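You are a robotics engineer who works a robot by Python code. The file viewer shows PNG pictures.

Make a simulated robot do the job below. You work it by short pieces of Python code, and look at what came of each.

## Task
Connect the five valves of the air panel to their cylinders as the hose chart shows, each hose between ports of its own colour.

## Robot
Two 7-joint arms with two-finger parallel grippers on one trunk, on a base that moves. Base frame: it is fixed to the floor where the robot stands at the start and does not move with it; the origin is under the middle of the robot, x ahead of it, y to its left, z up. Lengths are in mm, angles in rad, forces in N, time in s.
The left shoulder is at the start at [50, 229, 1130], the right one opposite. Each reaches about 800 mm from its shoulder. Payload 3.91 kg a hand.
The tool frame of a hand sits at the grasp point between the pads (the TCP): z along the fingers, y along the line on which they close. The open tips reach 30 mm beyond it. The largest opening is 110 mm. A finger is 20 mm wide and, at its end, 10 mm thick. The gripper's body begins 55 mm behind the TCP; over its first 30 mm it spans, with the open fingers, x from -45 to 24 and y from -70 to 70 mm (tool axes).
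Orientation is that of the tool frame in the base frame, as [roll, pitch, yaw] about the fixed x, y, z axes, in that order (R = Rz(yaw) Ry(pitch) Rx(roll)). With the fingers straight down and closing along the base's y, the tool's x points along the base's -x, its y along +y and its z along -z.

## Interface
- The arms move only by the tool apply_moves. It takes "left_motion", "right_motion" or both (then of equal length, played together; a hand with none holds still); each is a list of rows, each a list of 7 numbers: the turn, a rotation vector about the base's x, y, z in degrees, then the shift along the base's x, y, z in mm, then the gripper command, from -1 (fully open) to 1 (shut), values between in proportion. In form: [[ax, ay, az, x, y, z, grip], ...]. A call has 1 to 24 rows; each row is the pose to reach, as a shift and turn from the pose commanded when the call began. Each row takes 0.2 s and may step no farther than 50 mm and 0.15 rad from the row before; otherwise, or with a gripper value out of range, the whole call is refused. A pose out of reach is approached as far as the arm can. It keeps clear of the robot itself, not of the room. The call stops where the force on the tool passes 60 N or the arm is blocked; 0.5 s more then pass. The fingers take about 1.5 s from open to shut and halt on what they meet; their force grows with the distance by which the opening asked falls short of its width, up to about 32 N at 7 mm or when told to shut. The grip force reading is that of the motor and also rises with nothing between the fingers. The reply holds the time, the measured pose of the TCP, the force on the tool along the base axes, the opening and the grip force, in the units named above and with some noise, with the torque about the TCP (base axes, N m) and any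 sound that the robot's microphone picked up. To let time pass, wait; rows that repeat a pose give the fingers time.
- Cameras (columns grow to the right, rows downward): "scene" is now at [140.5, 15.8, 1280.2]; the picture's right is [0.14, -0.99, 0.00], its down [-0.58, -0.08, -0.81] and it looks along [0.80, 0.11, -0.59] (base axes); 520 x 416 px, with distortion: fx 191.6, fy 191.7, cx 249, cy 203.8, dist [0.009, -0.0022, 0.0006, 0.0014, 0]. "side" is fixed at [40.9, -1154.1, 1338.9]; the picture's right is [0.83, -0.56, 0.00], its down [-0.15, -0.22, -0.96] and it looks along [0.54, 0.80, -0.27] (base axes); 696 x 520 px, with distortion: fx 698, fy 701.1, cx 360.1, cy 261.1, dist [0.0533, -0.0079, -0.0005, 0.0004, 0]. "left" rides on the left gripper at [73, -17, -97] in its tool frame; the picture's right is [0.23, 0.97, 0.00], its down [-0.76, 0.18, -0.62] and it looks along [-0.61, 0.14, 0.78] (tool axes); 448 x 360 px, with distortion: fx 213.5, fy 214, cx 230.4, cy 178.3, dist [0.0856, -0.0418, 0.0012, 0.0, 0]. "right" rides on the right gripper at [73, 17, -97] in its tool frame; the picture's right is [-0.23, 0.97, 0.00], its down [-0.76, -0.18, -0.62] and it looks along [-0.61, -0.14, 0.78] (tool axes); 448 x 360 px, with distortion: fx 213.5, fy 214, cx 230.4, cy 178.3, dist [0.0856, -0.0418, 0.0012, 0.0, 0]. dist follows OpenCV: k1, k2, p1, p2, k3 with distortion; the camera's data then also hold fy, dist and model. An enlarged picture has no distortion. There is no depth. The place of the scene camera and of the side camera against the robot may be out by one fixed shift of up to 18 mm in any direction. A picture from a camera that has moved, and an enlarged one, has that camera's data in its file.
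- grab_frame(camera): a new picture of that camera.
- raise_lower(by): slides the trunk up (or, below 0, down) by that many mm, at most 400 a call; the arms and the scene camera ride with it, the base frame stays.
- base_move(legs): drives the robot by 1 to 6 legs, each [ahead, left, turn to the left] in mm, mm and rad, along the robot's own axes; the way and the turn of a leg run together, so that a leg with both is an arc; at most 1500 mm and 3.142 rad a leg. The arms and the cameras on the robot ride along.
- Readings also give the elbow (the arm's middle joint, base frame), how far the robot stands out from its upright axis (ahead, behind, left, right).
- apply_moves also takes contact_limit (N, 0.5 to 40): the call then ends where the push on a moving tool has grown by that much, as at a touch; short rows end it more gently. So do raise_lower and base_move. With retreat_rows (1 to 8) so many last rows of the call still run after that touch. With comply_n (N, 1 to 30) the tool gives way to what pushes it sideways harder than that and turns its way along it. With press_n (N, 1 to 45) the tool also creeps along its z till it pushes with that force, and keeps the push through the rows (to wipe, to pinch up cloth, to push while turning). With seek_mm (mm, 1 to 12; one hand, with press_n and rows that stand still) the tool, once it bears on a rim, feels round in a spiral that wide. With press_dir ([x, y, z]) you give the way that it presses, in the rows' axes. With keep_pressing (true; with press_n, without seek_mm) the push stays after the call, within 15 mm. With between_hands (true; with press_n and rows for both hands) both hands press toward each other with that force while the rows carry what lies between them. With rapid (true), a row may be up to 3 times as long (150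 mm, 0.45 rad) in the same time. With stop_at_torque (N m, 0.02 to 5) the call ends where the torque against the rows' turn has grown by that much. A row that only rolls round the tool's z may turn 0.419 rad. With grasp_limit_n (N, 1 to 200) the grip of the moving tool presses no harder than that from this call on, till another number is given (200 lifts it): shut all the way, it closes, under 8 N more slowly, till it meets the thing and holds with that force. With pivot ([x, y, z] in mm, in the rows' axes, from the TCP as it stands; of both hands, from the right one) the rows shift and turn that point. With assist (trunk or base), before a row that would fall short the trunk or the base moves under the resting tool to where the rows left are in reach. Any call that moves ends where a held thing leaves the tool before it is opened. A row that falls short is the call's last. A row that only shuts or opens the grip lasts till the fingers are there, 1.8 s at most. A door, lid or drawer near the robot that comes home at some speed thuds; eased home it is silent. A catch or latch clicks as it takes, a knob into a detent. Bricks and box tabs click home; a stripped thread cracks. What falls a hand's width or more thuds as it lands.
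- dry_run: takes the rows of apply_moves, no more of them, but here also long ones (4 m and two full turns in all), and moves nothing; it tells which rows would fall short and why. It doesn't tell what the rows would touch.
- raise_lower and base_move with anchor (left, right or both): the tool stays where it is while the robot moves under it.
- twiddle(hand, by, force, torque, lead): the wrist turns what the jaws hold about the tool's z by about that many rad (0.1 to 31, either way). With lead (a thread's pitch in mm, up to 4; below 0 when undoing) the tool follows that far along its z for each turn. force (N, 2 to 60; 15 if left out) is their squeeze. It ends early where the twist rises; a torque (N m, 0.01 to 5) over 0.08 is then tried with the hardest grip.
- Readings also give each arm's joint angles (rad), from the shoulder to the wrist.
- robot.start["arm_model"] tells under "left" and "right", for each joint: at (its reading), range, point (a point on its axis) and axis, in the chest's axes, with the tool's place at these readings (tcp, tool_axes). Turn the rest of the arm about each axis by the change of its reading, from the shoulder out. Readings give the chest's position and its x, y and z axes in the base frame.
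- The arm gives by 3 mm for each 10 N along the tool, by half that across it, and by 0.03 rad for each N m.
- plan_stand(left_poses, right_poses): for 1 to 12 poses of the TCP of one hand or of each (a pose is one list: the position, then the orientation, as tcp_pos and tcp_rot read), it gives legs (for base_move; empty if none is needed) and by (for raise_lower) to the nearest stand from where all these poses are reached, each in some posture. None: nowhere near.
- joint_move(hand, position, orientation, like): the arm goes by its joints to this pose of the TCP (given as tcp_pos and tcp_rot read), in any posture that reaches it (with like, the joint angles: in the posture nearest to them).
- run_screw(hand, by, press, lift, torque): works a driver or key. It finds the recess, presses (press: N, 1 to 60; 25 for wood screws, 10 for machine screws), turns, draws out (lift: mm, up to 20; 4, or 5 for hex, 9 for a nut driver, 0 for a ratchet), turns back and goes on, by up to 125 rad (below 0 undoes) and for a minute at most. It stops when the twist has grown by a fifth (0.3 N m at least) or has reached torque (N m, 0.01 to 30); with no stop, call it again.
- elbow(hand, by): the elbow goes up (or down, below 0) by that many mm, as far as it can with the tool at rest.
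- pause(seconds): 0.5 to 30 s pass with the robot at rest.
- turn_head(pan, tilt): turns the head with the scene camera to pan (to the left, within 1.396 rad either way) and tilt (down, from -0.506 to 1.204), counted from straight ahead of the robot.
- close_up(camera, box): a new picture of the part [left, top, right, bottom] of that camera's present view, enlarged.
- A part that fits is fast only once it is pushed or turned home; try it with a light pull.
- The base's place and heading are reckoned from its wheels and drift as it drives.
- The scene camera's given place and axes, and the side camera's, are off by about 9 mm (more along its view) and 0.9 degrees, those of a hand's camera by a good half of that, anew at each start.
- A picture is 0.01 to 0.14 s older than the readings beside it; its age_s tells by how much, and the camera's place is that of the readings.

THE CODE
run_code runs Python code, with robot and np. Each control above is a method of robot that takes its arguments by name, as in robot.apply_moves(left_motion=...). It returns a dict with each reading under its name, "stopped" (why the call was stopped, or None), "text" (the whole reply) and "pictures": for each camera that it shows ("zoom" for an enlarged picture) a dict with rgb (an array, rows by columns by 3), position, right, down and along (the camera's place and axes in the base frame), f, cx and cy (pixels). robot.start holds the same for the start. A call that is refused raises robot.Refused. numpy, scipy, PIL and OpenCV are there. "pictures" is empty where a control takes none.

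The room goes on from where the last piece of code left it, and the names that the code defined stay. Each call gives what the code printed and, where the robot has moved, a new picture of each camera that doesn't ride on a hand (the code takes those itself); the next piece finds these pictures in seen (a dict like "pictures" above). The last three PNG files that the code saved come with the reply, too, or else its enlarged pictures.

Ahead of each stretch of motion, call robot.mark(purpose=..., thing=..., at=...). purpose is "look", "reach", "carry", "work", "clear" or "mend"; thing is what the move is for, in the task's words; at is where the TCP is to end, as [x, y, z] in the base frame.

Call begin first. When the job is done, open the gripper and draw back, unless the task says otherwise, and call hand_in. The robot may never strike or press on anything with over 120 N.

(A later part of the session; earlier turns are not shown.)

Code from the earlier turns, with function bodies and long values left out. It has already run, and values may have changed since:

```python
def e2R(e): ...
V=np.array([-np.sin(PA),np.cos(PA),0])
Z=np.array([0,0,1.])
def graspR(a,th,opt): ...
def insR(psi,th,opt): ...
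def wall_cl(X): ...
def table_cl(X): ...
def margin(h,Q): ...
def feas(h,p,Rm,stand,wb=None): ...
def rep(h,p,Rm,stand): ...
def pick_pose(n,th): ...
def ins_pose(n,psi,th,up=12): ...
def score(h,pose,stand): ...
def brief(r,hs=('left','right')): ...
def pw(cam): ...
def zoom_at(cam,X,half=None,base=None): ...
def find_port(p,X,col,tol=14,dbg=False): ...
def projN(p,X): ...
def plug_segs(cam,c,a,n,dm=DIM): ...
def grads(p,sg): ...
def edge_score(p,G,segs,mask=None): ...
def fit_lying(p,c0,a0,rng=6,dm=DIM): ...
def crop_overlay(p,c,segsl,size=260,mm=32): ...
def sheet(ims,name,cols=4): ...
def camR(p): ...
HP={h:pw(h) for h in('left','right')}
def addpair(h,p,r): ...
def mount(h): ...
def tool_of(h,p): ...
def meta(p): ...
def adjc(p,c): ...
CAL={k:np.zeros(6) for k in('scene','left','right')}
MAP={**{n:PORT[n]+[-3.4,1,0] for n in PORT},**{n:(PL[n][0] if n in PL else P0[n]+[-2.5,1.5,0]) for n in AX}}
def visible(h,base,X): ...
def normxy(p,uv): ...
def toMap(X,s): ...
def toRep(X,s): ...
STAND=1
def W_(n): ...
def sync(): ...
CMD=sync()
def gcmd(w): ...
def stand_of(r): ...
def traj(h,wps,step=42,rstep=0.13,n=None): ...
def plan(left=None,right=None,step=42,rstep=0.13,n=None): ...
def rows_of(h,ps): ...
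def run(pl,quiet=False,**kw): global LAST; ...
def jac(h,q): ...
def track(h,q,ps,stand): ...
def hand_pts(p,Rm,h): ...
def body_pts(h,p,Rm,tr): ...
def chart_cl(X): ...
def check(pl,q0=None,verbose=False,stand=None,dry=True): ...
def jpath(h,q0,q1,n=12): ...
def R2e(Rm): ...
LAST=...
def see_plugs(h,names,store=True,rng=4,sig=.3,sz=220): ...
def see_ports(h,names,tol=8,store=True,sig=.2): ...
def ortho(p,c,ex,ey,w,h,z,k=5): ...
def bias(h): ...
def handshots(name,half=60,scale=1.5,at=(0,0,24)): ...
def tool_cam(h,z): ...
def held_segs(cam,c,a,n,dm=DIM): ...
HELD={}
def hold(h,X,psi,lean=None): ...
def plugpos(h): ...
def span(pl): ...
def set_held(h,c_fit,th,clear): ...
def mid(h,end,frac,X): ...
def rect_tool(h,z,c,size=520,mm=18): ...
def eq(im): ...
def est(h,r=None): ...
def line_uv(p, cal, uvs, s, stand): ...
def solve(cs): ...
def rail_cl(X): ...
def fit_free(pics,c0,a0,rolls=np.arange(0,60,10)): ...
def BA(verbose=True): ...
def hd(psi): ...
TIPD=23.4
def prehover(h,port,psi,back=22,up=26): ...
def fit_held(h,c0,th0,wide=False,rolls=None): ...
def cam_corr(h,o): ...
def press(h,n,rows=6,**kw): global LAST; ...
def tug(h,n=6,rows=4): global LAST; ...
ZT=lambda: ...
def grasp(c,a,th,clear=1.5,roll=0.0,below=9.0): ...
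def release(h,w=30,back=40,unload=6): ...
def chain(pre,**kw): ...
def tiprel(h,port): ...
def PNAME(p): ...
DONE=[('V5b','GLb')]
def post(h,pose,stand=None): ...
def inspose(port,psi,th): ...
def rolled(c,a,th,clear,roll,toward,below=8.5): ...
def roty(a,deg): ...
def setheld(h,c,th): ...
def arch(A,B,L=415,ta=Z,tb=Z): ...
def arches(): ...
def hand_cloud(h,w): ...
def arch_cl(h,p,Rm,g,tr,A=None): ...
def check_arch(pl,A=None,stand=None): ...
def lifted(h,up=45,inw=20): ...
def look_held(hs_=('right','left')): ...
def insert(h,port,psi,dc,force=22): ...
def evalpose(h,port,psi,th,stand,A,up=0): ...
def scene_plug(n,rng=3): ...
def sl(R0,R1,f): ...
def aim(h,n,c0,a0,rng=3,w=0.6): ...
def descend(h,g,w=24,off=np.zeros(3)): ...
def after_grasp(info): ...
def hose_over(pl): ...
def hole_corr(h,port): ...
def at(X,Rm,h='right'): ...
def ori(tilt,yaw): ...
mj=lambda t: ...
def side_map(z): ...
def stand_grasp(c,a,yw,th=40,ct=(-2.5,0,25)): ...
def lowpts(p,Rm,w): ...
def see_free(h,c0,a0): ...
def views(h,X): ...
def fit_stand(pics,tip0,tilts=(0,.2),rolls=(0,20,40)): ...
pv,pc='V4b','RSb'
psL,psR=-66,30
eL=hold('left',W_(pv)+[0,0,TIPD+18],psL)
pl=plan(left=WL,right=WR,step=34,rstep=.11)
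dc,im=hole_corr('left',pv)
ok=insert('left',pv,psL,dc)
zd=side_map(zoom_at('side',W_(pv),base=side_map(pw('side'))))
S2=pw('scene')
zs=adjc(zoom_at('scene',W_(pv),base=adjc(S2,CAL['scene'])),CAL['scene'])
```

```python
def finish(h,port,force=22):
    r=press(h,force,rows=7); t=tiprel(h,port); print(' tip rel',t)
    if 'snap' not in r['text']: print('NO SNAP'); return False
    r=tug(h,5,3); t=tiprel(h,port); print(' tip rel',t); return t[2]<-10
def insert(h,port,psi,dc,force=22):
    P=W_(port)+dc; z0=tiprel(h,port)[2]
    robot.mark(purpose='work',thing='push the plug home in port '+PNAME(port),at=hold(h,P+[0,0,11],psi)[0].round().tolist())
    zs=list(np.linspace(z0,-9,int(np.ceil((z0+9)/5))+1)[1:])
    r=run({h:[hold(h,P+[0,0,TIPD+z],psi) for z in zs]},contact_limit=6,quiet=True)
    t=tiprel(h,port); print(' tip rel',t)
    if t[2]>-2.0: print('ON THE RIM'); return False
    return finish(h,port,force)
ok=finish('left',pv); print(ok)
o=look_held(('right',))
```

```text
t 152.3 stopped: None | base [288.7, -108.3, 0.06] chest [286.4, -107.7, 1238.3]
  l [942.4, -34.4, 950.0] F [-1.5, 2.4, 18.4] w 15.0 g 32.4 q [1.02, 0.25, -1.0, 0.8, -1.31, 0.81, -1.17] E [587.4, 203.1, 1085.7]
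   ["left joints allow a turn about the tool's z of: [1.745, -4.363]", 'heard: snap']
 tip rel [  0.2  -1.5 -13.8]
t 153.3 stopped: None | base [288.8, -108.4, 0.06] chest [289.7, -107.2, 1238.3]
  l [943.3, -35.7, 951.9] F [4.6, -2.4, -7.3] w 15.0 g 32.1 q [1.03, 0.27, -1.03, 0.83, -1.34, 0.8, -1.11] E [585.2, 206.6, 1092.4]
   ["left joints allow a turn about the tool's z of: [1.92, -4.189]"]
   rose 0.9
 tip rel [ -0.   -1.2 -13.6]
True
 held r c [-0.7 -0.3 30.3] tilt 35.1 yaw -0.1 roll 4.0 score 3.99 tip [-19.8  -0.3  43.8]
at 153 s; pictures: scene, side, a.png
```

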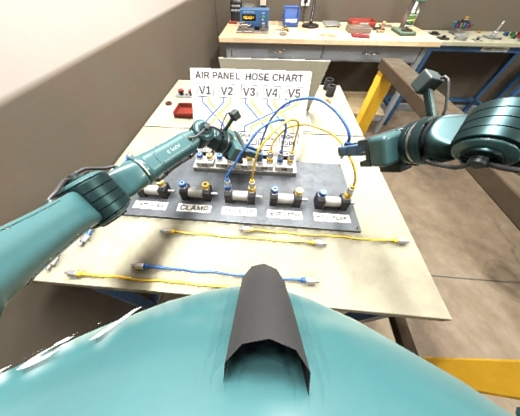

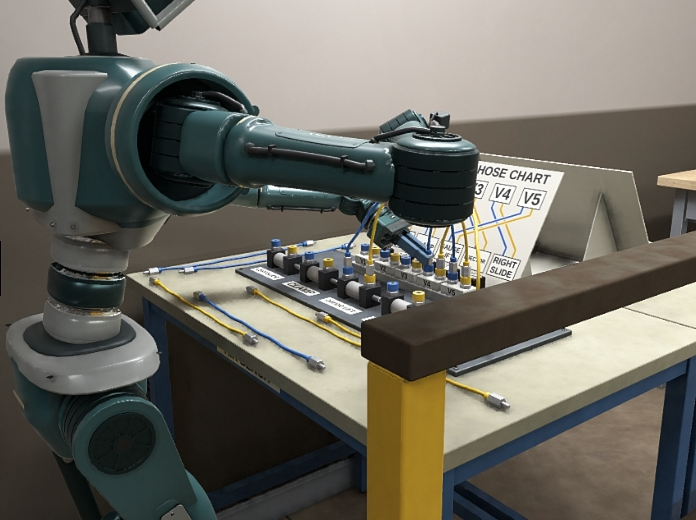

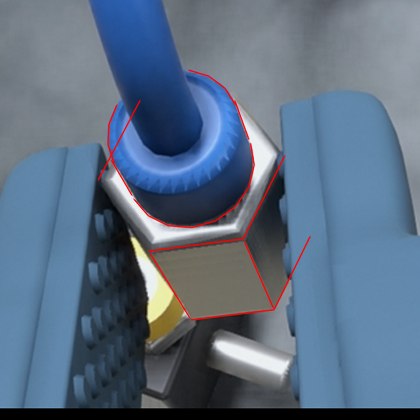

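```python
setheld('right',(-0.6,30.2),35.3)
print([k for k in MAP if k.startswith('H')])
cL,aL,im1=scene_plug('H6L'); cR,aR,im2=scene_plug('H6R'); sheet([im1,im2],'a.png',2)
gL=grasp(cL,aL,38,clear=2.0,below=8.5); hovL=(gL[0]+[0,0,35],gL[1],gcmd(30))
pre,out=release('left',w=28,unload=3)
R0=CMD['left'][1]
eR=hold('right',W_(pc)+[0,0,TIPD+18],psR)
WL=[out,(np.array([880,75,1010.]),sl(R0,gL[1],.12),gcmd(28)),(np.array([780,150,1020.]),sl(R0,gL[1],.5),gcmd(30)),(hovL[0]+[20,0,60],sl(R0,gL[1],.88),gcmd(30)),hovL]
WR=[hold('right',[812,-260,1030],psR),eR]
pl=chain({'left':pre},left=WL,right=WR,step=36,rstep=.115)
A=arches(); A['new']=arch(W_(pv)+[0,0,31],W_(pc)+[0,0,31])
check(pl); check_arch(pl,A)
```

```text
['H1L', 'H1R', 'H2L', 'H2R', 'H3L', 'H3R', 'H4L', 'H4R', 'H5L', 'H5R', 'H6L', 'H6R', 'H7L', 'H7R', 'H8N', 'H8F', 'H9N', 'H9F', 'H10N', 'H10F']
 scene H6L [-0.1  0.3  0. ] 0.9
 scene H6R [-0.1  0.2  0. ] -0.8
rows 22 arm-arm 255@0
 l err 0.1 margin 0.17(j6@19) wall 94 rail 489 chart 82 chest 168 lowest 923 q_end [1.41, 0.63, -1.96, 1.89, -2.0, 1.81, -0.2] E [ 572.9  306.8 1190. ]
 r err 0.0 margin 0.25(j5@21) wall 775 rail 23 chart 135 chest 190 lowest 987 q_end [1.03, 1.13, -1.44, 2.04, -2.61, 0.55, 0.84] E [ 498.8 -596.9 1163.6]
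 dry: every row is in reach
 arch l [8, 13, 13, 11, 29, 29, 41, 53, 54, 59, 71, 86, 94, 88, 79, 72, 68, 70, 76, 84, 92, 96] (8, 'fing', 'new')
 arch r [53, 53, 53, 51, 47, 42, 38, 34, 30, 26, 22, 19, 15, 12, 9, 7, 5, 5, 5, 5, 5, 5] (5, 'fing', 'new')
at 153 s; pictures: scene, side, a.png
```

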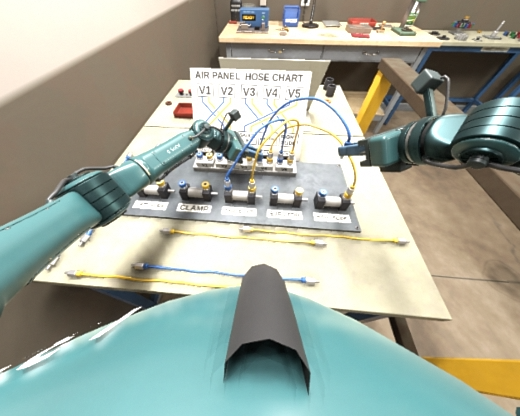

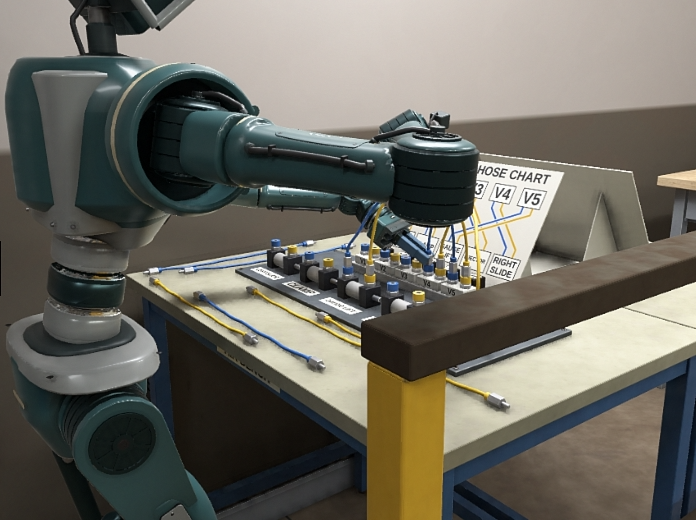

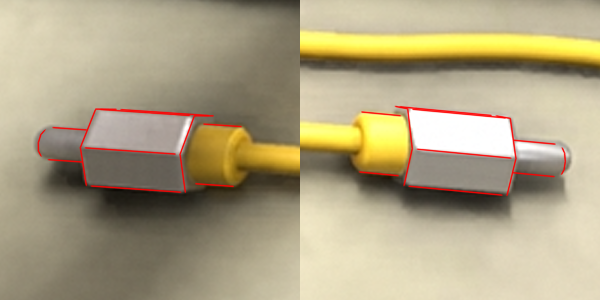

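```python
for psi in(25,30,35,40,45):
    pl2=plan(right=[hold('right',[812,-260,1030],psi),hold('right',W_(pc)+[0,0,TIPD+18],psi),hold('right',W_(pc)+[0,0,9],psi)],step=20)
    print(psi); check(pl2,dry=False); check_arch(pl2)
```

```text
25
rows 10 arm-arm 222@9
 r err 0.2 margin 0.11(j5@8) wall 774 rail -34 chart 135 chest 186 lowest 954 q_end [0.66, 1.03, -1.1, 2.02, -2.75, 0.66, 0.82] E [ 482.1 -583.  1106.8]
 arch r [48, 38, 31, 31, 31, 31, 33, 36, 30, 29] (29, 'body', 'V4y-RSy')
30
rows 10 arm-arm 222@9
 r err 0.0 margin 0.16(j5@9) wall 776 rail -0 chart 135 chest 191 lowest 954 q_end [0.89, 1.09, -1.36, 1.98, -2.7, 0.51, 0.85] E [ 495.5 -591.2 1141. ]
 arch r [48, 38, 31, 31, 28, 29, 30, 32, 25, 23] (23, 'body', 'V4y-RSy')
35
rows 10 arm-arm 222@9
 r err 0.0 margin 0.29(j4@0) wall 777 rail 14 chart 135 chest 193 lowest 954 q_end [0.99, 1.11, -1.47, 1.95, -2.56, 0.4, 0.7] E [ 499.4 -594.1 1155.4]
 arch r [48, 37, 30, 30, 27, 27, 28, 27, 20, 18] (18, 'body', 'V4y-RSy')
40
rows 10 arm-arm 223@9
 r err 0.0 margin 0.29(j4@0) wall 778 rail 20 chart 135 chest 195 lowest 954 q_end [1.05, 1.12, -1.52, 1.9, -2.3, 0.32, 0.42] E [ 501.4 -595.2 1162.9]
 arch r [48, 37, 30, 30, 25, 24, 25, 23, 16, 13] (13, 'body', 'V4y-RSy')
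45
rows 10 arm-arm 223@9
 r err 0.1 margin 0.30(j4@0) wall 779 rail 24 chart 135 chest 197 lowest 954 q_end [1.12, 1.12, -1.59, 1.85, -1.91, 0.26, 0.02] E [ 505.5 -595.1 1170.9]
 arch r [48, 37, 30, 28, 23, 22, 22, 19, 12, 8] (8, 'body', 'V4y-RSy')
at 153 s; pictures: none, as the robot has not moved
```

```python
psR=41
eR=hold('right',W_(pc)+[0,0,TIPD+18],psR)
WR=[hold('right',[812,-258,1030],psR),eR]
pl=chain({'left':pre},left=WL,right=WR,step=36,rstep=.115)
check(pl,dry=False); check_arch(pl)
robot.mark(purpose='carry',thing='blue hose to RIGHT SLIDE; left hand to the next yellow hose',at=eR[0].round().tolist())
r=run(pl); 
E=np.array(r['right_elbow']); print('rail',rail_cl(toMap(E,STAND))-65)
o=look_held(('right',)); dc,im=hole_corr('right',pc); sheet([im],'b.png',1)
```

```text
rows 22 arm-arm 255@0
 l err 0.1 margin 0.17(j6@19) wall 94 rail 489 chart 82 chest 168 lowest 923 q_end [1.41, 0.63, -1.96, 1.89, -2.0, 1.81, -0.2] E [ 572.9  306.8 1190. ]
 r err 0.0 margin 0.28(j4@1) wall 775 rail 36 chart 135 chest 190 lowest 987 q_end [1.14, 1.16, -1.54, 1.95, -2.14, 0.36, 0.32] E [ 499.3 -600.6 1179.3]
 arch l [26, 26, 26, 31, 29, 29, 41, 53, 54, 59, 71, 86, 94, 88, 79, 72, 68, 70, 76, 84, 92, 96] (26, 'fing', 'V4y-RSy')
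 arch r [53, 53, 53, 51, 46, 42, 38, 34, 32, 30, 31, 31, 28, 26, 26, 26, 26, 26, 26, 25, 25, 25] (25, 'fing', 'V4y-RSy')
t 158.4 stopped: None | base [288.7, -108.3, 0.06] chest [287.3, -107.1, 1238.2]
  l [657.1, 169.3, 920.1] F [-0.5, 0.2, -0.3] w 29.8 g 0.1 q [1.44, 0.64, -1.98, 1.9, -1.97, 1.79, -0.2] E [569.1, 310.0, 1197.0]
  r [805.4, -280.1, 985.9] F [0.2, 0.3, 0.0] w 16.7 g 32.3 q [1.14, 1.16, -1.54, 1.95, -2.12, 0.37, 0.3] E [498.1, -600.6, 1178.3]
   ["left joints allow a turn about the tool's z of: [2.793, -3.316]", "right joints allow a turn about the tool's z of: [3.84, -4.189]"]
   err l [-1.7  1.8  2.7] [-0.55, 0.07, 0.13]
   err r [-0.7 -0.7  1.4] [0.12, 0.0, 0.1]
rail 37.299999999999955
 held r c [-0.9 -0.1 30.9] tilt 35.3 yaw 0.7 roll 5.0 score 4.22 tip [-20.    0.2  44.4]
 hole corr [0.5 1.  0. ] score 4.72 reading corr [0.5 0.2]
at 158 s; pictures: scene, side, a.png, b.png
```

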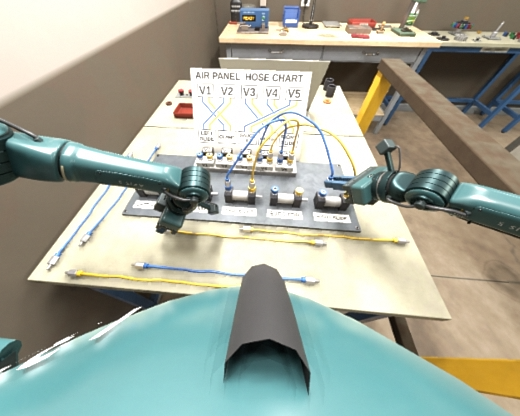

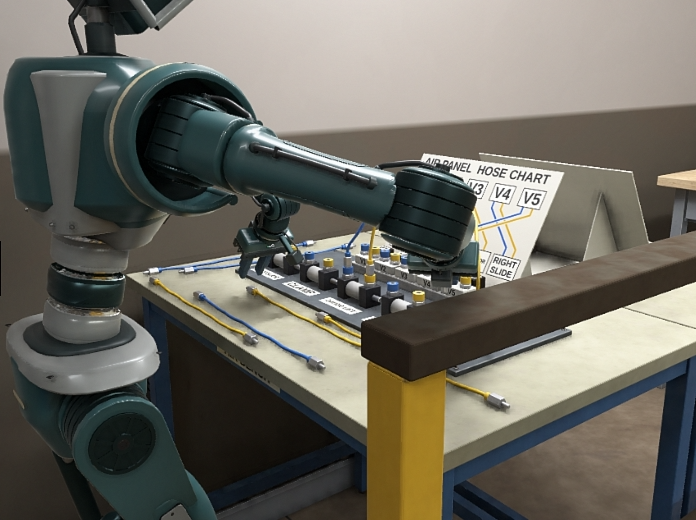

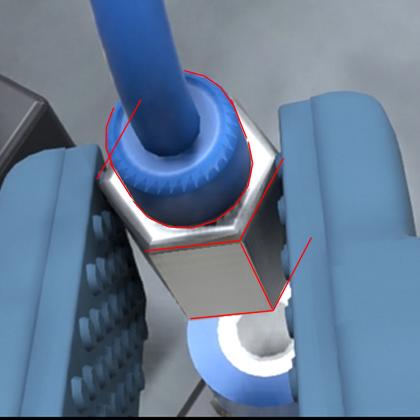

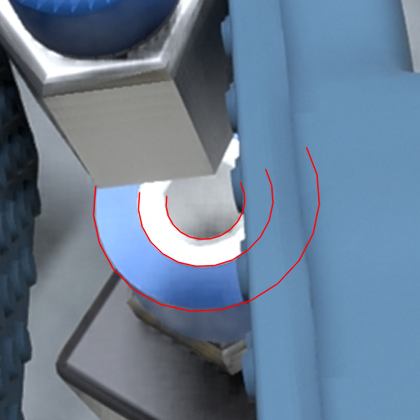

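```python
CMD['left']=est('left')
setheld('right',(-0.75,30.5),35.3)
ok=insert('right',pc,psR,dc); print(ok)
if ok: DONE.append((pv,pc))
```

```text
tip rel [-0.2  1.1 -4.1]
t 161.8 stopped: None | base [288.7, -108.4, 0.06] chest [285.4, -106.6, 1237.9]
  r [806.0, -279.8, 952.2] F [-2.9, -2.8, 19.4] w 16.7 g 32.2 q [1.03, 1.12, -1.52, 1.87, -2.22, 0.27, 0.32] E [499.8, -593.8, 1161.7]
   ["right joints allow a turn about the tool's z of: [3.84, -4.014]", 'heard: snap']
 tip rel [  1.3   1.5 -13.4]
t 162.6 stopped: None | base [288.8, -108.3, 0.06] chest [289.5, -107.1, 1238.4]
  r [805.0, -279.0, 953.2] F [2.0, 2.1, -6.4] w 16.7 g 31.9 q [1.06, 1.12, -1.52, 1.89, -2.18, 0.32, 0.3] E [501.7, -596.5, 1163.5]
   ["right joints allow a turn about the tool's z of: [3.84, -4.189]"]
   rose 1.7
 tip rel [ -0.6   1.  -12.5]
True
at 163 s; pictures: scene, side
```

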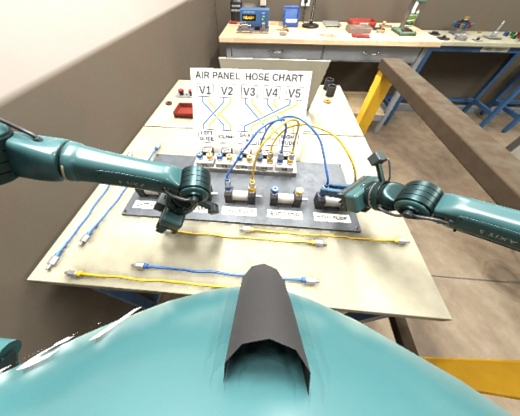

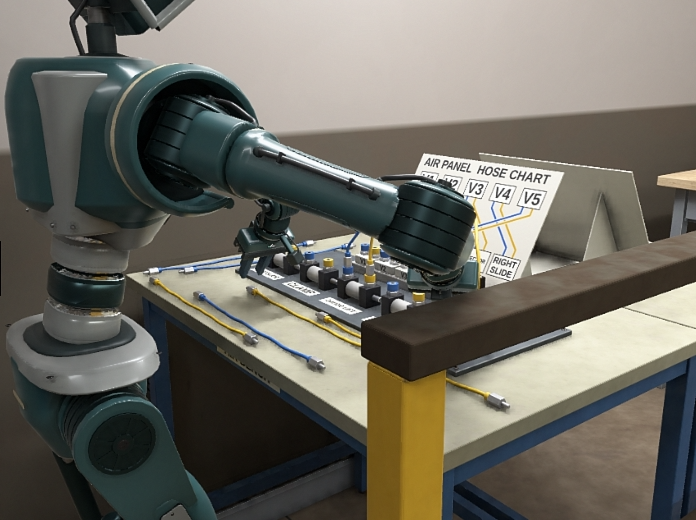

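```python
S2=pw('scene'); zs=adjc(zoom_at('scene',cR,base=adjc(S2,CAL['scene'])),CAL['scene'])
sheet([ortho(zs,cR,aR,np.cross(Z,aR),120,80,ZT()+3,6)],'a.png',1)
gR=grasp(cR,aR,38,clear=2.0,below=8.5); hovR=(gR[0]+aR*12+[0,0,35],gR[1],gcmd(20))
pre,out=release('right',w=28,unload=3); R0=CMD['right'][1]
WR=[out,(np.array([735,-315,1005.]),sl(R0,gR[1],.3),gcmd(28)),(hovR[0]+[5,-15,55],sl(R0,gR[1],.8),gcmd(22)),hovR]
pl=chain({'right':pre},right=WR,step=36,rstep=.115)
check(pl); check_arch(pl)
```

```text
rows 21 arm-arm 85@20
 r err 0.1 margin 0.22(j6@19) wall 614 rail 20 chart 135 chest 170 lowest 923 q_end [1.47, 0.34, -2.02, 1.76, -1.82, 1.78, -0.07] E [ 653.3 -402.2 1199.5]
 dry: every row is in reach
 arch r [8, 11, 11, 12, 24, 33, 41, 49, 56, 65, 73, 82, 86, 84, 81, 80, 83, 85, 84, 84, 85] (8, 'fing', 'V4b-RSb')
at 163 s; pictures: scene, side, a.png
```

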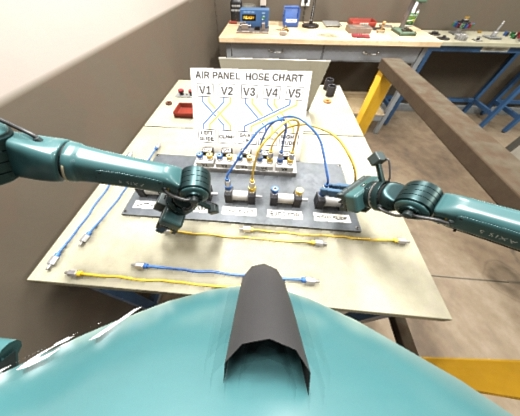

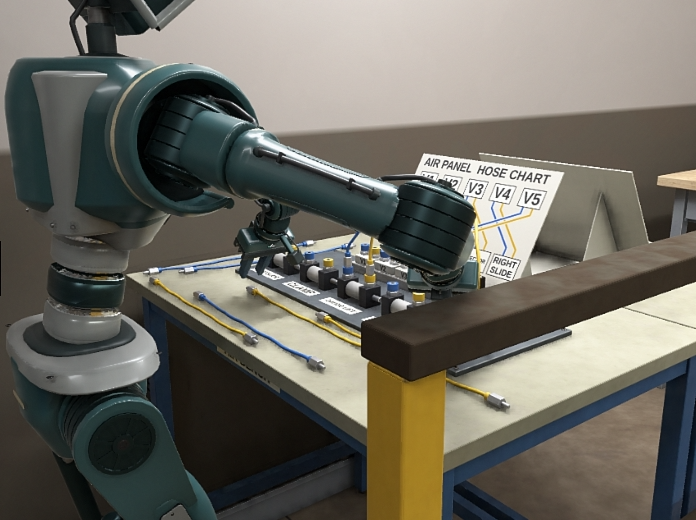

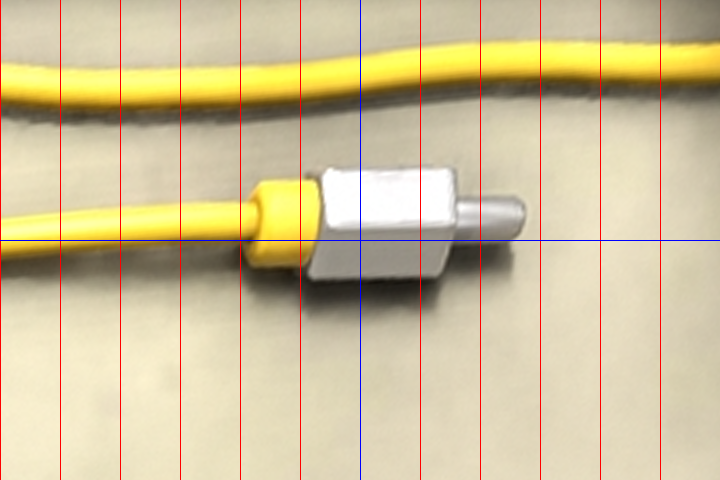

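```python
hovR=(gR[0]+[0,0,35],gR[1],gcmd(26))
WR=[out,(np.array([735,-312,1005.]),sl(R0,gR[1],.3),gcmd(28)),(hovR[0]+[5,-15,55],sl(R0,gR[1],.8),gcmd(26)),hovR]
pl=chain({'right':pre},right=WR,step=36,rstep=.115)
robot.mark(purpose='reach',thing='right plug of the next yellow hose',at=gR[0].round().tolist())
r=run(pl); CMD['right']=est('right')
cL2,aL2,im1=aim('left','H6L',cL,aL); cR2,aR2,im2=aim('right','H6R',cR,aR); sheet([im1,im2],'a.png',2)
z=adjc(zoom_at('right',cR,half=80,base=adjc(HP['right'],CAL['right'])),CAL['right']); sheet([ortho(z,cR2,aR2,np.cross(Z,aR2),120,80,ZT()+3,6)],'b.png',1)
```

```text
t 167.4 stopped: None | base [288.7, -108.4, 0.06] chest [285.9, -108.6, 1237.3]
  r [684.7, -239.7, 918.6] F [0.6, 0.1, 0.6] w 27.0 g 0.0 q [1.49, 0.3, -2.03, 1.74, -1.78, 1.77, -0.06] E [651.2, -386.9, 1206.5]
   ["right joints allow a turn about the tool's z of: [3.142, -2.967]"]
   err r [0.1 0.2 3.4] [0.08, -0.32, -0.06]
 aim l H6L [ 0.9 -0.6] yaw -0.9 z err 0.8
 aim r H6R [-1.   1.2] yaw 1.2 z err 0.0
at 167 s; pictures: scene, side, a.png, b.png
```

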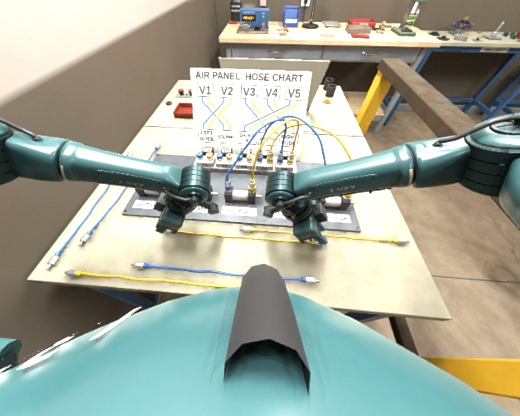

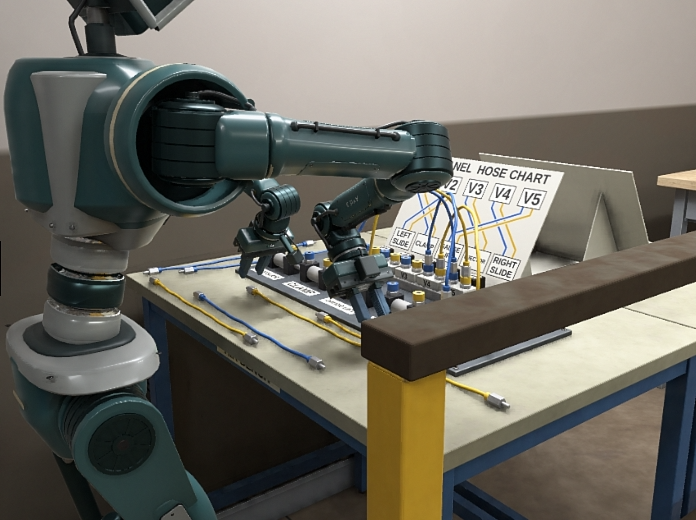

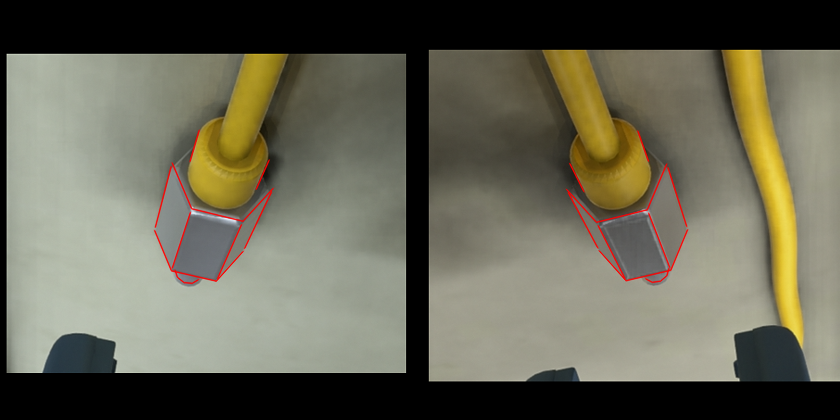

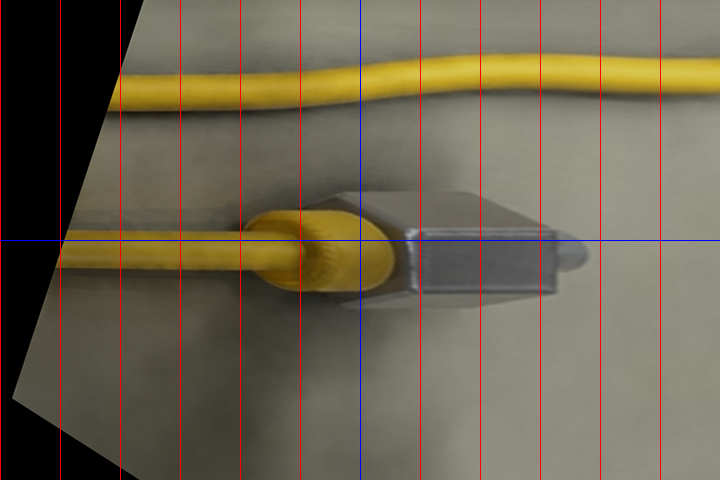

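```python
gL=grasp(cL2,aL2,38,clear=2.0,below=8.5); gR=grasp(cR2,aR2,38,clear=2.0,below=8.5)
robot.mark(purpose='reach',thing='both plugs of the yellow hose',at=gR[0].round().tolist())
r=run({'left':descend('left',gL,25),'right':descend('right',gR,22.5)})
after_grasp({'left':(cL2,38),'right':(cR2,38)})
```

```text
t 169.4 stopped: None | base [288.7, -108.4, 0.06] chest [285.9, -108.7, 1237.3]
  l [658.4, 166.2, 881.4] F [0.0, -1.0, 0.1] w 16.7 g 32.2 q [1.37, 0.59, -2.01, 1.82, -2.04, 1.74, -0.2] E [572.5, 296.9, 1176.6]
  r [683.8, -238.6, 880.8] F [0.1, 0.9, -0.5] w 17.2 g 32.0 q [1.42, 0.27, -2.07, 1.66, -1.84, 1.72, -0.08] E [652.1, -380.0, 1183.3]
   ["left joints allow a turn about the tool's z of: [2.793, -3.316]", "right joints allow a turn about the tool's z of: [3.142, -2.967]"]
   err l [-0.1 -0.3  1.7] [0.09, 0.08, -0.26]
   err r [-0.4 -1.6 -0.8] [0.05, 0.27, -0.16]
 held l c [-0.2 -0.  30.7] tilt 38.3 yaw -0.1 roll -1.0 score 3.8 tip [-18.6  -0.1  45.2]
  expected [ 0.4  0.  29.5] -> held [ 0.1 -0.1 30.1] far corner below centre 8.0 depth 6.0
 held r c [-0.4 -0.1 29.5] tilt 38.1 yaw 0.1 roll 4.0 score 3.25 tip [-18.8  -0.   43.9]
  expected [ 0.4  0.  29.5] -> held [-0.8 -0.2 30.1] far corner below centre 7.2 depth 6.5
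at 169 s; pictures: scene, side, a.png
```

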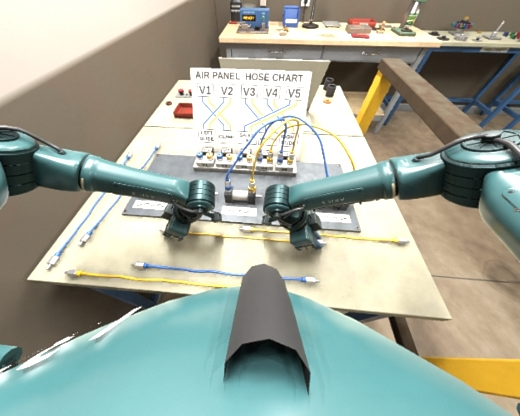

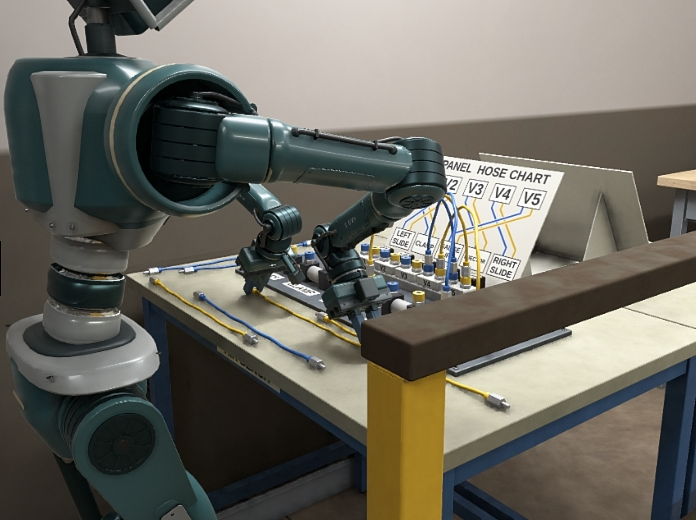

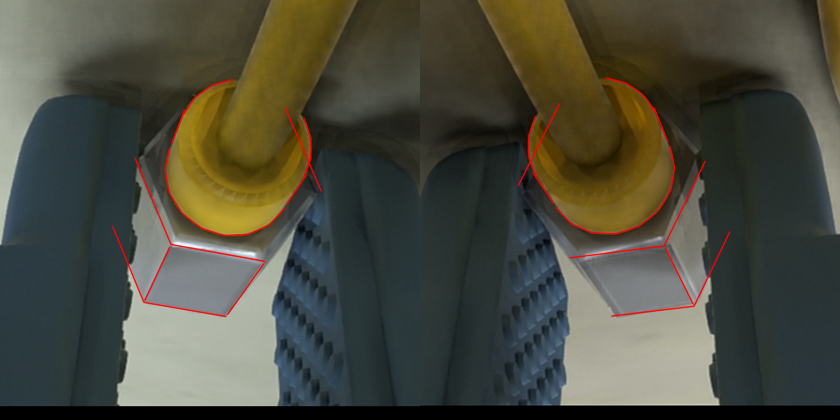

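```python
pv,pc='V3y','EJy'; A=arches(); st=stand_of(LAST)
for psi in(-63,-66,-69,-72):
    e=evalpose('left',pv,psi,37.7,st,A); print(psi,None if e is None else (e[0].round(2).tolist(),e[1],round(e[2])))
for psi in(15,20,25,30,35,40,45):
    e=evalpose('right',pc,psi,37.7,st,A); print(psi,None if e is None else (e[0].round(2).tolist(),e[1],round(e[2])))
psL,psR=-67,33
eL=hold('left',W_(pv)+[0,0,TIPD+18],psL); eR=hold('right',[785,-200,1100],psR)
WL=[lifted('left',40,8),mid('left',eL,.3,[675,150,985]),mid('left',eL,.6,[745,130,1075]),mid('left',eL,.9,[855,120,1095]),hold('left',[925,85,1050],psL),hold('left',W_(pv)+V*35+[0,0,70],psL),eL]
WR=[lifted('right',40,8),mid('right',eR,.3,[685,-215,1000]),mid('right',eR,.6,[705,-180,1110]),mid('right',eR,.85,[755,-150,1175]),hold('right',[780,-170,1160],psR),eR]
pl=plan(left=WL,right=WR,step=34,rstep=.11)
check(pl); check_arch(pl); span(pl); hose_over(pl)
for (p,Rm,g),(p2,R2,g2) in zip(pl['left'],pl['right']): print((p+Rm@HELD['left'][0]).round(),(p2+R2@HELD['right'][0]).round())
```

```text
-63 ([1.3, 0.39, -1.64, 0.89, -0.83, 0.62, -1.1], (24, 'fing', 'V4b-RSb'), 83)
-66 ([1.3, 0.37, -1.65, 0.82, -0.76, 0.69, -1.2], (25, 'fing', 'V4b-RSb'), 83)
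-69 ([1.27, 0.33, -1.55, 0.74, -0.81, 0.79, -1.26], (25, 'fing', 'V4b-RSb'), 83)
-72 ([1.28, 0.29, -1.56, 0.65, -0.76, 0.87, -1.35], (26, 'fing', 'V4b-RSb'), 83)
15 None
20 None
25 None
30 ([1.21, 0.89, -1.7, 1.98, -2.81, 0.68, 1.15], (19, 'body', 'V4b-RSb'), 148)
35 ([1.22, 0.91, -1.71, 1.95, -2.72, 0.57, 1.02], (13, 'body', 'V4b-RSb'), 148)
40 ([1.23, 0.92, -1.71, 1.92, -2.58, 0.47, 0.84], (9, 'body', 'V4b-RSb'), 148)
45 ([1.25, 0.93, -1.72, 1.88, -2.38, 0.39, 0.59], (4, 'body', 'V4b-RSb'), 148)
rows 23 arm-arm 54@1
 l err 0.0 margin 0.23(j6@1) wall 70 rail 528 chart 99 chest 185 lowest 901 q_end [1.25, 0.39, -1.38, 0.88, -1.07, 0.81, -1.06] E [ 595.7  240.2 1147.8]
 r err 0.0 margin 0.25(j6@1) wall 594 rail 89 chart 135 chest 140 lowest 901 q_end [1.52, 1.05, -1.53, 2.26, -2.23, 0.89, 0.86] E [ 535.4 -583.  1230.1]
 dry: every row is in reach
 arch l [95, 95, 93, 92, 93, 98, 108, 121, 138, 131, 125, 119, 111, 105, 104, 105, 102, 104, 98, 74, 57, 35, 25] (25, 'fing', 'V4b-RSb')
 arch r [93, 96, 96, 95, 97, 99, 105, 114, 126, 130, 131, 133, 136, 137, 138, 138, 133, 128, 115, 102, 83, 65, 59] (59, 'fing', 'V4b-RSb')
 hose need [398, 386, 372, 360, 350, 340, 331, 323, 316, 311, 309, 309, 312, 317, 322, 330, 337, 345, 351, 353, 345, 334, 329]
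 hose above arches ['-', '-', '-', '-', '-', '-', '-', '-', '-', '-', '-', '-', '-', 229, 209, 187, 164, 142, 116, 94, 70, 39, 28]
[658. 182. 870.] [ 685. -255.  870.]
[659. 176. 900.] [ 684. -249.  899.]
[660. 169. 922.] [ 684. -243.  920.]
[664. 163. 942.] [ 684. -236.  939.]
[668. 157. 960.] [ 684. -230.  957.]
[673. 152. 978.] [ 684. -224.  974.]
[680. 147. 999.] [ 685. -218.  992.]
[ 693.  142. 1023.] [ 686. -211. 1012.]
[ 709.  137. 1046.] [ 688. -205. 1033.]
[ 728.  133. 1065.] [ 691. -198. 1054.]
[ 747.  130. 1076.] [ 695. -192. 1075.]
[ 768.  127. 1081.] [ 700. -186. 1094.]
[ 792.  125. 1086.] [ 706. -179. 1112.]
[ 818.  123. 1091.] [ 714. -172. 1130.]
[ 844.  121. 1094.] [ 725. -163. 1148.]
[ 873.  116. 1091.] [ 738. -156. 1164.]
[ 900.  105. 1074.] [ 750. -151. 1173.]
[ 921.   89. 1055.] [ 761. -151. 1175.]
[ 935.   68. 1034.] [ 771. -158. 1170.]
[ 944.   43. 1015.] [ 779. -168. 1162.]
[949.  17. 995.] [ 783. -182. 1139.]
[951.  -8. 975.] [ 785. -195. 1112.]
[952. -19. 966.] [ 785. -200. 1100.]
at 169 s; pictures: scene, side
```

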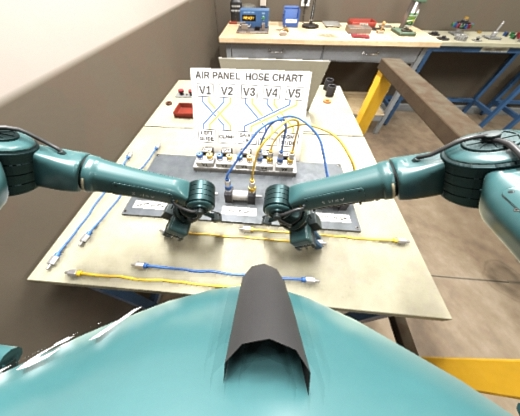

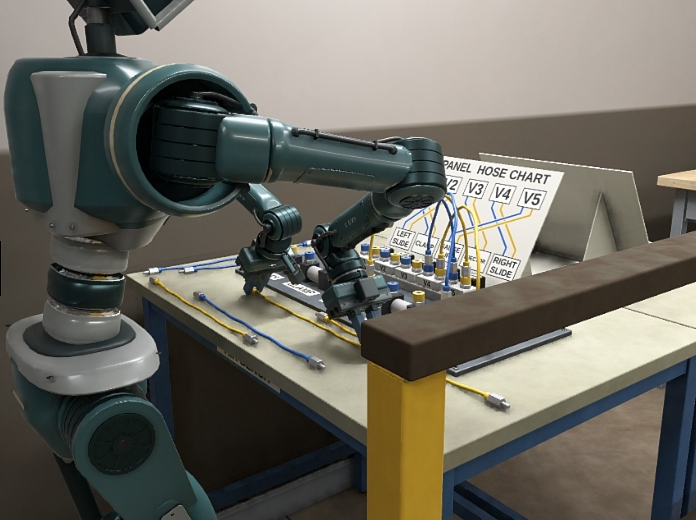

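```python
psR=36; eR=hold('right',[790,-195,1090],psR)
WR=[lifted('right',40,8),mid('right',eR,.3,[685,-215,990]),mid('right',eR,.6,[705,-180,1085]),mid('right',eR,.85,[755,-160,1135]),hold('right',[780,-172,1128],psR),eR]
pl=plan(left=WL,right=WR,step=34,rstep=.11)
check(pl,dry=False); check_arch(pl); span(pl); hose_over(pl)
robot.mark(purpose='carry',thing='yellow hose to V3 and EJECTOR',at=eL[0].round().tolist())
r=run(pl)
o=look_held(); dc,im=hole_corr('left',pv); sheet([im],'b.png',1)
```

```text
rows 23 arm-arm 54@1
 l err 0.0 margin 0.23(j6@1) wall 70 rail 528 chart 99 chest 185 lowest 901 q_end [1.25, 0.39, -1.38, 0.88, -1.07, 0.81, -1.06] E [ 595.7  240.2 1147.8]
 r err 0.0 margin 0.25(j6@1) wall 594 rail 83 chart 135 chest 143 lowest 900 q_end [1.49, 1.04, -1.52, 2.22, -2.2, 0.83, 0.77] E [ 537.  -581.6 1224.2]
 arch l [95, 95, 93, 92, 93, 98, 108, 121, 138, 131, 125, 119, 111, 105, 104, 105, 102, 104, 98, 74, 57, 35, 25] (25, 'fing', 'V4b-RSb')
 arch r [93, 96, 96, 96, 96, 98, 102, 108, 117, 128, 129, 129, 129, 128, 124, 120, 114, 108, 99, 89, 76, 57, 50] (50, 'fing', 'V4b-RSb')
 hose need [398, 386, 373, 361, 351, 341, 333, 325, 319, 315, 312, 311, 314, 320, 326, 332, 335, 338, 337, 336, 333, 322, 317]
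 hose above arches ['-', '-', '-', '-', '-', '-', '-', '-', '-', '-', '-', '-', '-', 229, 191, 166, 143, 125, 108, 88, 70, 43, 36]
t 174.5 stopped: None | base [288.7, -108.3, 0.06] chest [286.9, -106.9, 1243.4]
  l [941.8, 1.8, 984.2] F [0.0, 0.3, 0.0] w 16.7 g 32.4 q [1.21, 0.38, -1.3, 0.88, -1.16, 0.83, -1.04] E [594.0, 235.1, 1143.1]
  r [772.2, -210.1, 1108.7] F [-0.1, 0.1, -0.1] w 17.2 g 33.0 q [1.4, 1.05, -1.44, 2.22, -2.21, 0.84, 0.74] E [534.2, -582.2, 1214.5]
   ["left joints allow a turn about the tool's z of: [1.92, -4.712]", "right joints allow a turn about the tool's z of: [3.491, -4.538]"]
   err l [ 1.4 -1.6  0.4] [0.13, 0.07, -0.15]
   err r [-0.  -1.8  0.5] [0.19, -0.03, 0.25]
 held r c [-0.9 -0.2 30.3] tilt 37.4 yaw 0.4 roll -0.0 score 4.37 tip [-19.5   0.   44.5]
 held l c [-1.3  0.3 32.3] tilt 36.9 yaw 0.2 roll 1.0 score 4.28 tip [-20.    0.4  46.4]
 hole corr [-1.1  1.4  0. ] score 6.25 reading corr [-1.1  1.1]
at 174 s; pictures: scene, side, a.png, b.png
```

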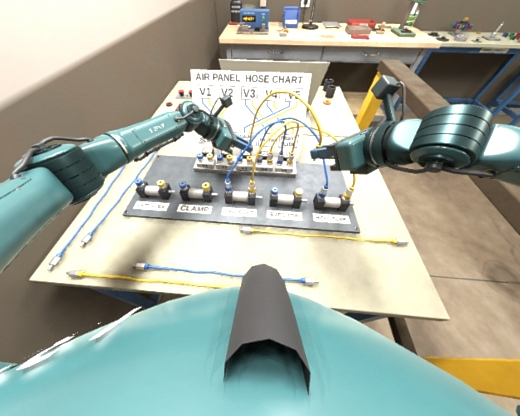

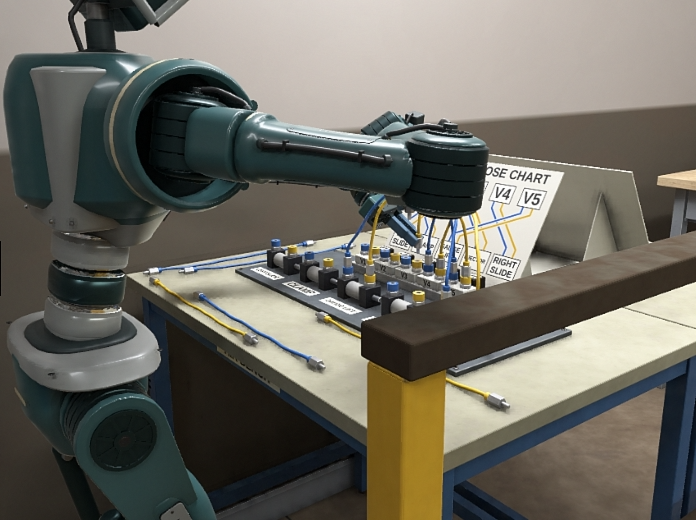

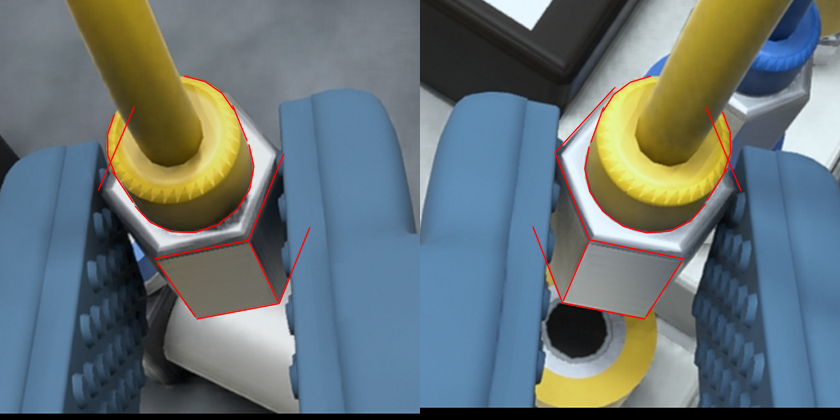

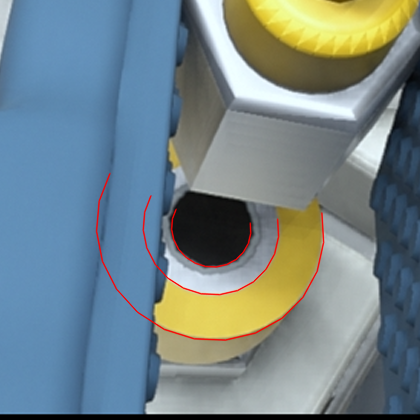

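```python
setheld('left',(-0.3,30.7),37.3); setheld('right',(-0.8,30.2),37.5)
ok=insert('left',pv,psL,dc); print(ok)
```

```text
t 176.4 stopped: stopped in row 6 (left hand): the force on the tool changed by as much as was asked; the commanded pose now lies on the row's line, as far along as the tool got | base [288.7, -108.4, 0.06] chest [287.2, -107.0, 1243.3]
  l [939.5, 1.3, 962.1] F [0.5, -1.0, -4.4] w 16.7 g 31.7 q [1.16, 0.36, -1.28, 0.84, -1.15, 0.81, -1.1] E [593.8, 233.6, 1130.5]
   ["left joints allow a turn about the tool's z of: [1.92, -4.712]", "stopped in row 6 (left hand): the force on the tool changed by as much as was asked; the commanded pose now lies on the row's line, as far along as the tool got"]
   err l [ 0.3 -1.7  4.9] [0.27, 0.02, 0.02]
 tip rel [-1.  -0.6 -4.6]
t 178.2 stopped: None | base [288.7, -108.4, 0.06] chest [285.2, -107.3, 1243.1]
  l [939.7, 2.3, 953.7] F [-1.9, 0.8, 19.1] w 16.7 g 32.0 q [1.13, 0.34, -1.25, 0.8, -1.12, 0.81, -1.18] E [592.3, 227.7, 1126.0]
   ["left joints allow a turn about the tool's z of: [1.745, -4.712]", 'heard: snap']
 tip rel [  0.2  -0.9 -11.9]
t 179.2 stopped: None | base [288.8, -108.4, 0.06] chest [288.4, -106.8, 1242.1]
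  l [940.4, 1.1, 955.2] F [3.6, -1.0, -5.4] w 16.7 g 31.6 q [1.15, 0.36, -1.28, 0.83, -1.15, 0.81, -1.12] E [589.8, 231.9, 1125.8]
   ["left joints allow a turn about the tool's z of: [1.92, -4.712]"]
   rose 0.8
 tip rel [  0.4  -1.1 -11.8]
True
at 179 s; pictures: scene, side
```

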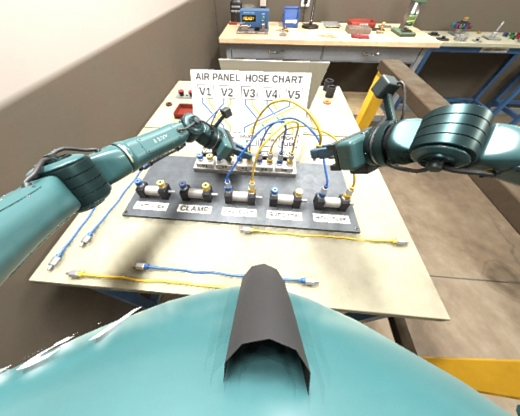

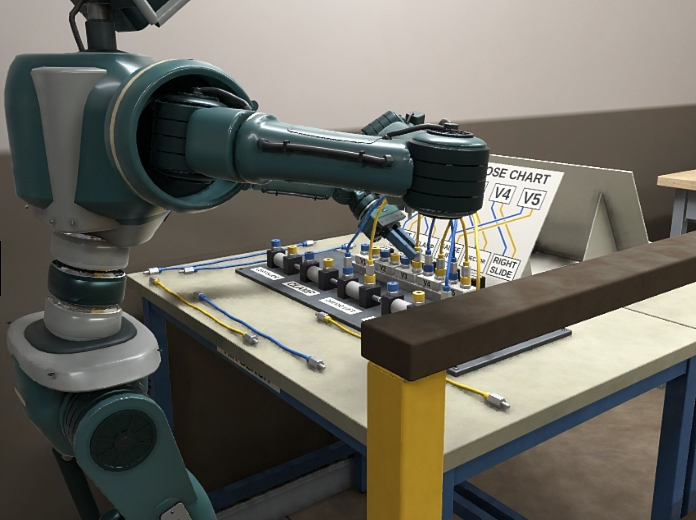

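```python
cL,aL,im1=scene_plug('H2L'); cR,aR,im2=scene_plug('H2R'); sheet([im1,im2],'a.png',2)
gL=grasp(cL,aL,38,clear=2.0,below=8.5); hovL=(gL[0]+[0,0,35],gL[1],gcmd(30))
gR=grasp(cR,aR,38,clear=2.0,below=8.5); print(post('left',gL),post('right',gR))
pre,out=release('left',w=28,unload=3); R0=CMD['left'][1]
eR=hold('right',W_(pc)+[0,0,TIPD+18],psR)
WL=[out,(np.array([870,95,1010.]),sl(R0,gL[1],.12),gcmd(28)),(np.array([740,175,1020.]),sl(R0,gL[1],.5),gcmd(30)),(hovL[0]+[45,0,55],sl(R0,gL[1],.88),gcmd(30)),hovL]
WR=[hold('right',[807,-192,1030],psR),eR]
pl=chain({'left':pre},left=WL,right=WR,step=36,rstep=.115)
qe=check(pl); check_arch(pl)
```

```text
scene H2L [0.  0.1 0. ] 0.6
 scene H2R [-0.2  0.4  0. ] -0.7
n 8 m 0.28 q [1.38, 0.74, -2.2, 2.18, -2.13, 1.73, 0.07] E [ 545.3  336.  1184.9] n 11 m 0.36 q [1.46, 0.1, -2.21, 1.9, -1.7, 1.63, 0.33] E [ 658.9 -328.4 1195.6]
rows 21 arm-arm 233@0
 l err 0.1 margin 0.19(j6@19) wall 62 rail 527 chart 83 chest 83 lowest 923 q_end [1.43, 0.79, -2.14, 2.26, -2.08, 1.81, 0.05] E [ 537.6  347.  1198.9]
 r err 0.0 margin 0.29(j4@0) wall 719 rail 20 chart 135 chest 172 lowest 990 q_end [1.12, 0.95, -1.52, 2.01, -2.56, 0.63, 0.81] E [ 543.2 -562.5 1158.4]
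 dry: every row is in reach
 arch l [27, 27, 27, 32, 46, 48, 61, 59, 66, 85, 107, 116, 114, 113, 117, 127, 141, 159, 179, 197, 205] (27, 'fing', 'V4b-RSb')
 arch r [50, 50, 50, 48, 43, 39, 36, 34, 33, 33, 31, 29, 28, 28, 28, 28, 28, 28, 28, 26, 25] (25, 'body', 'V4b-RSb')
at 179 s; pictures: scene, side, a.png
```

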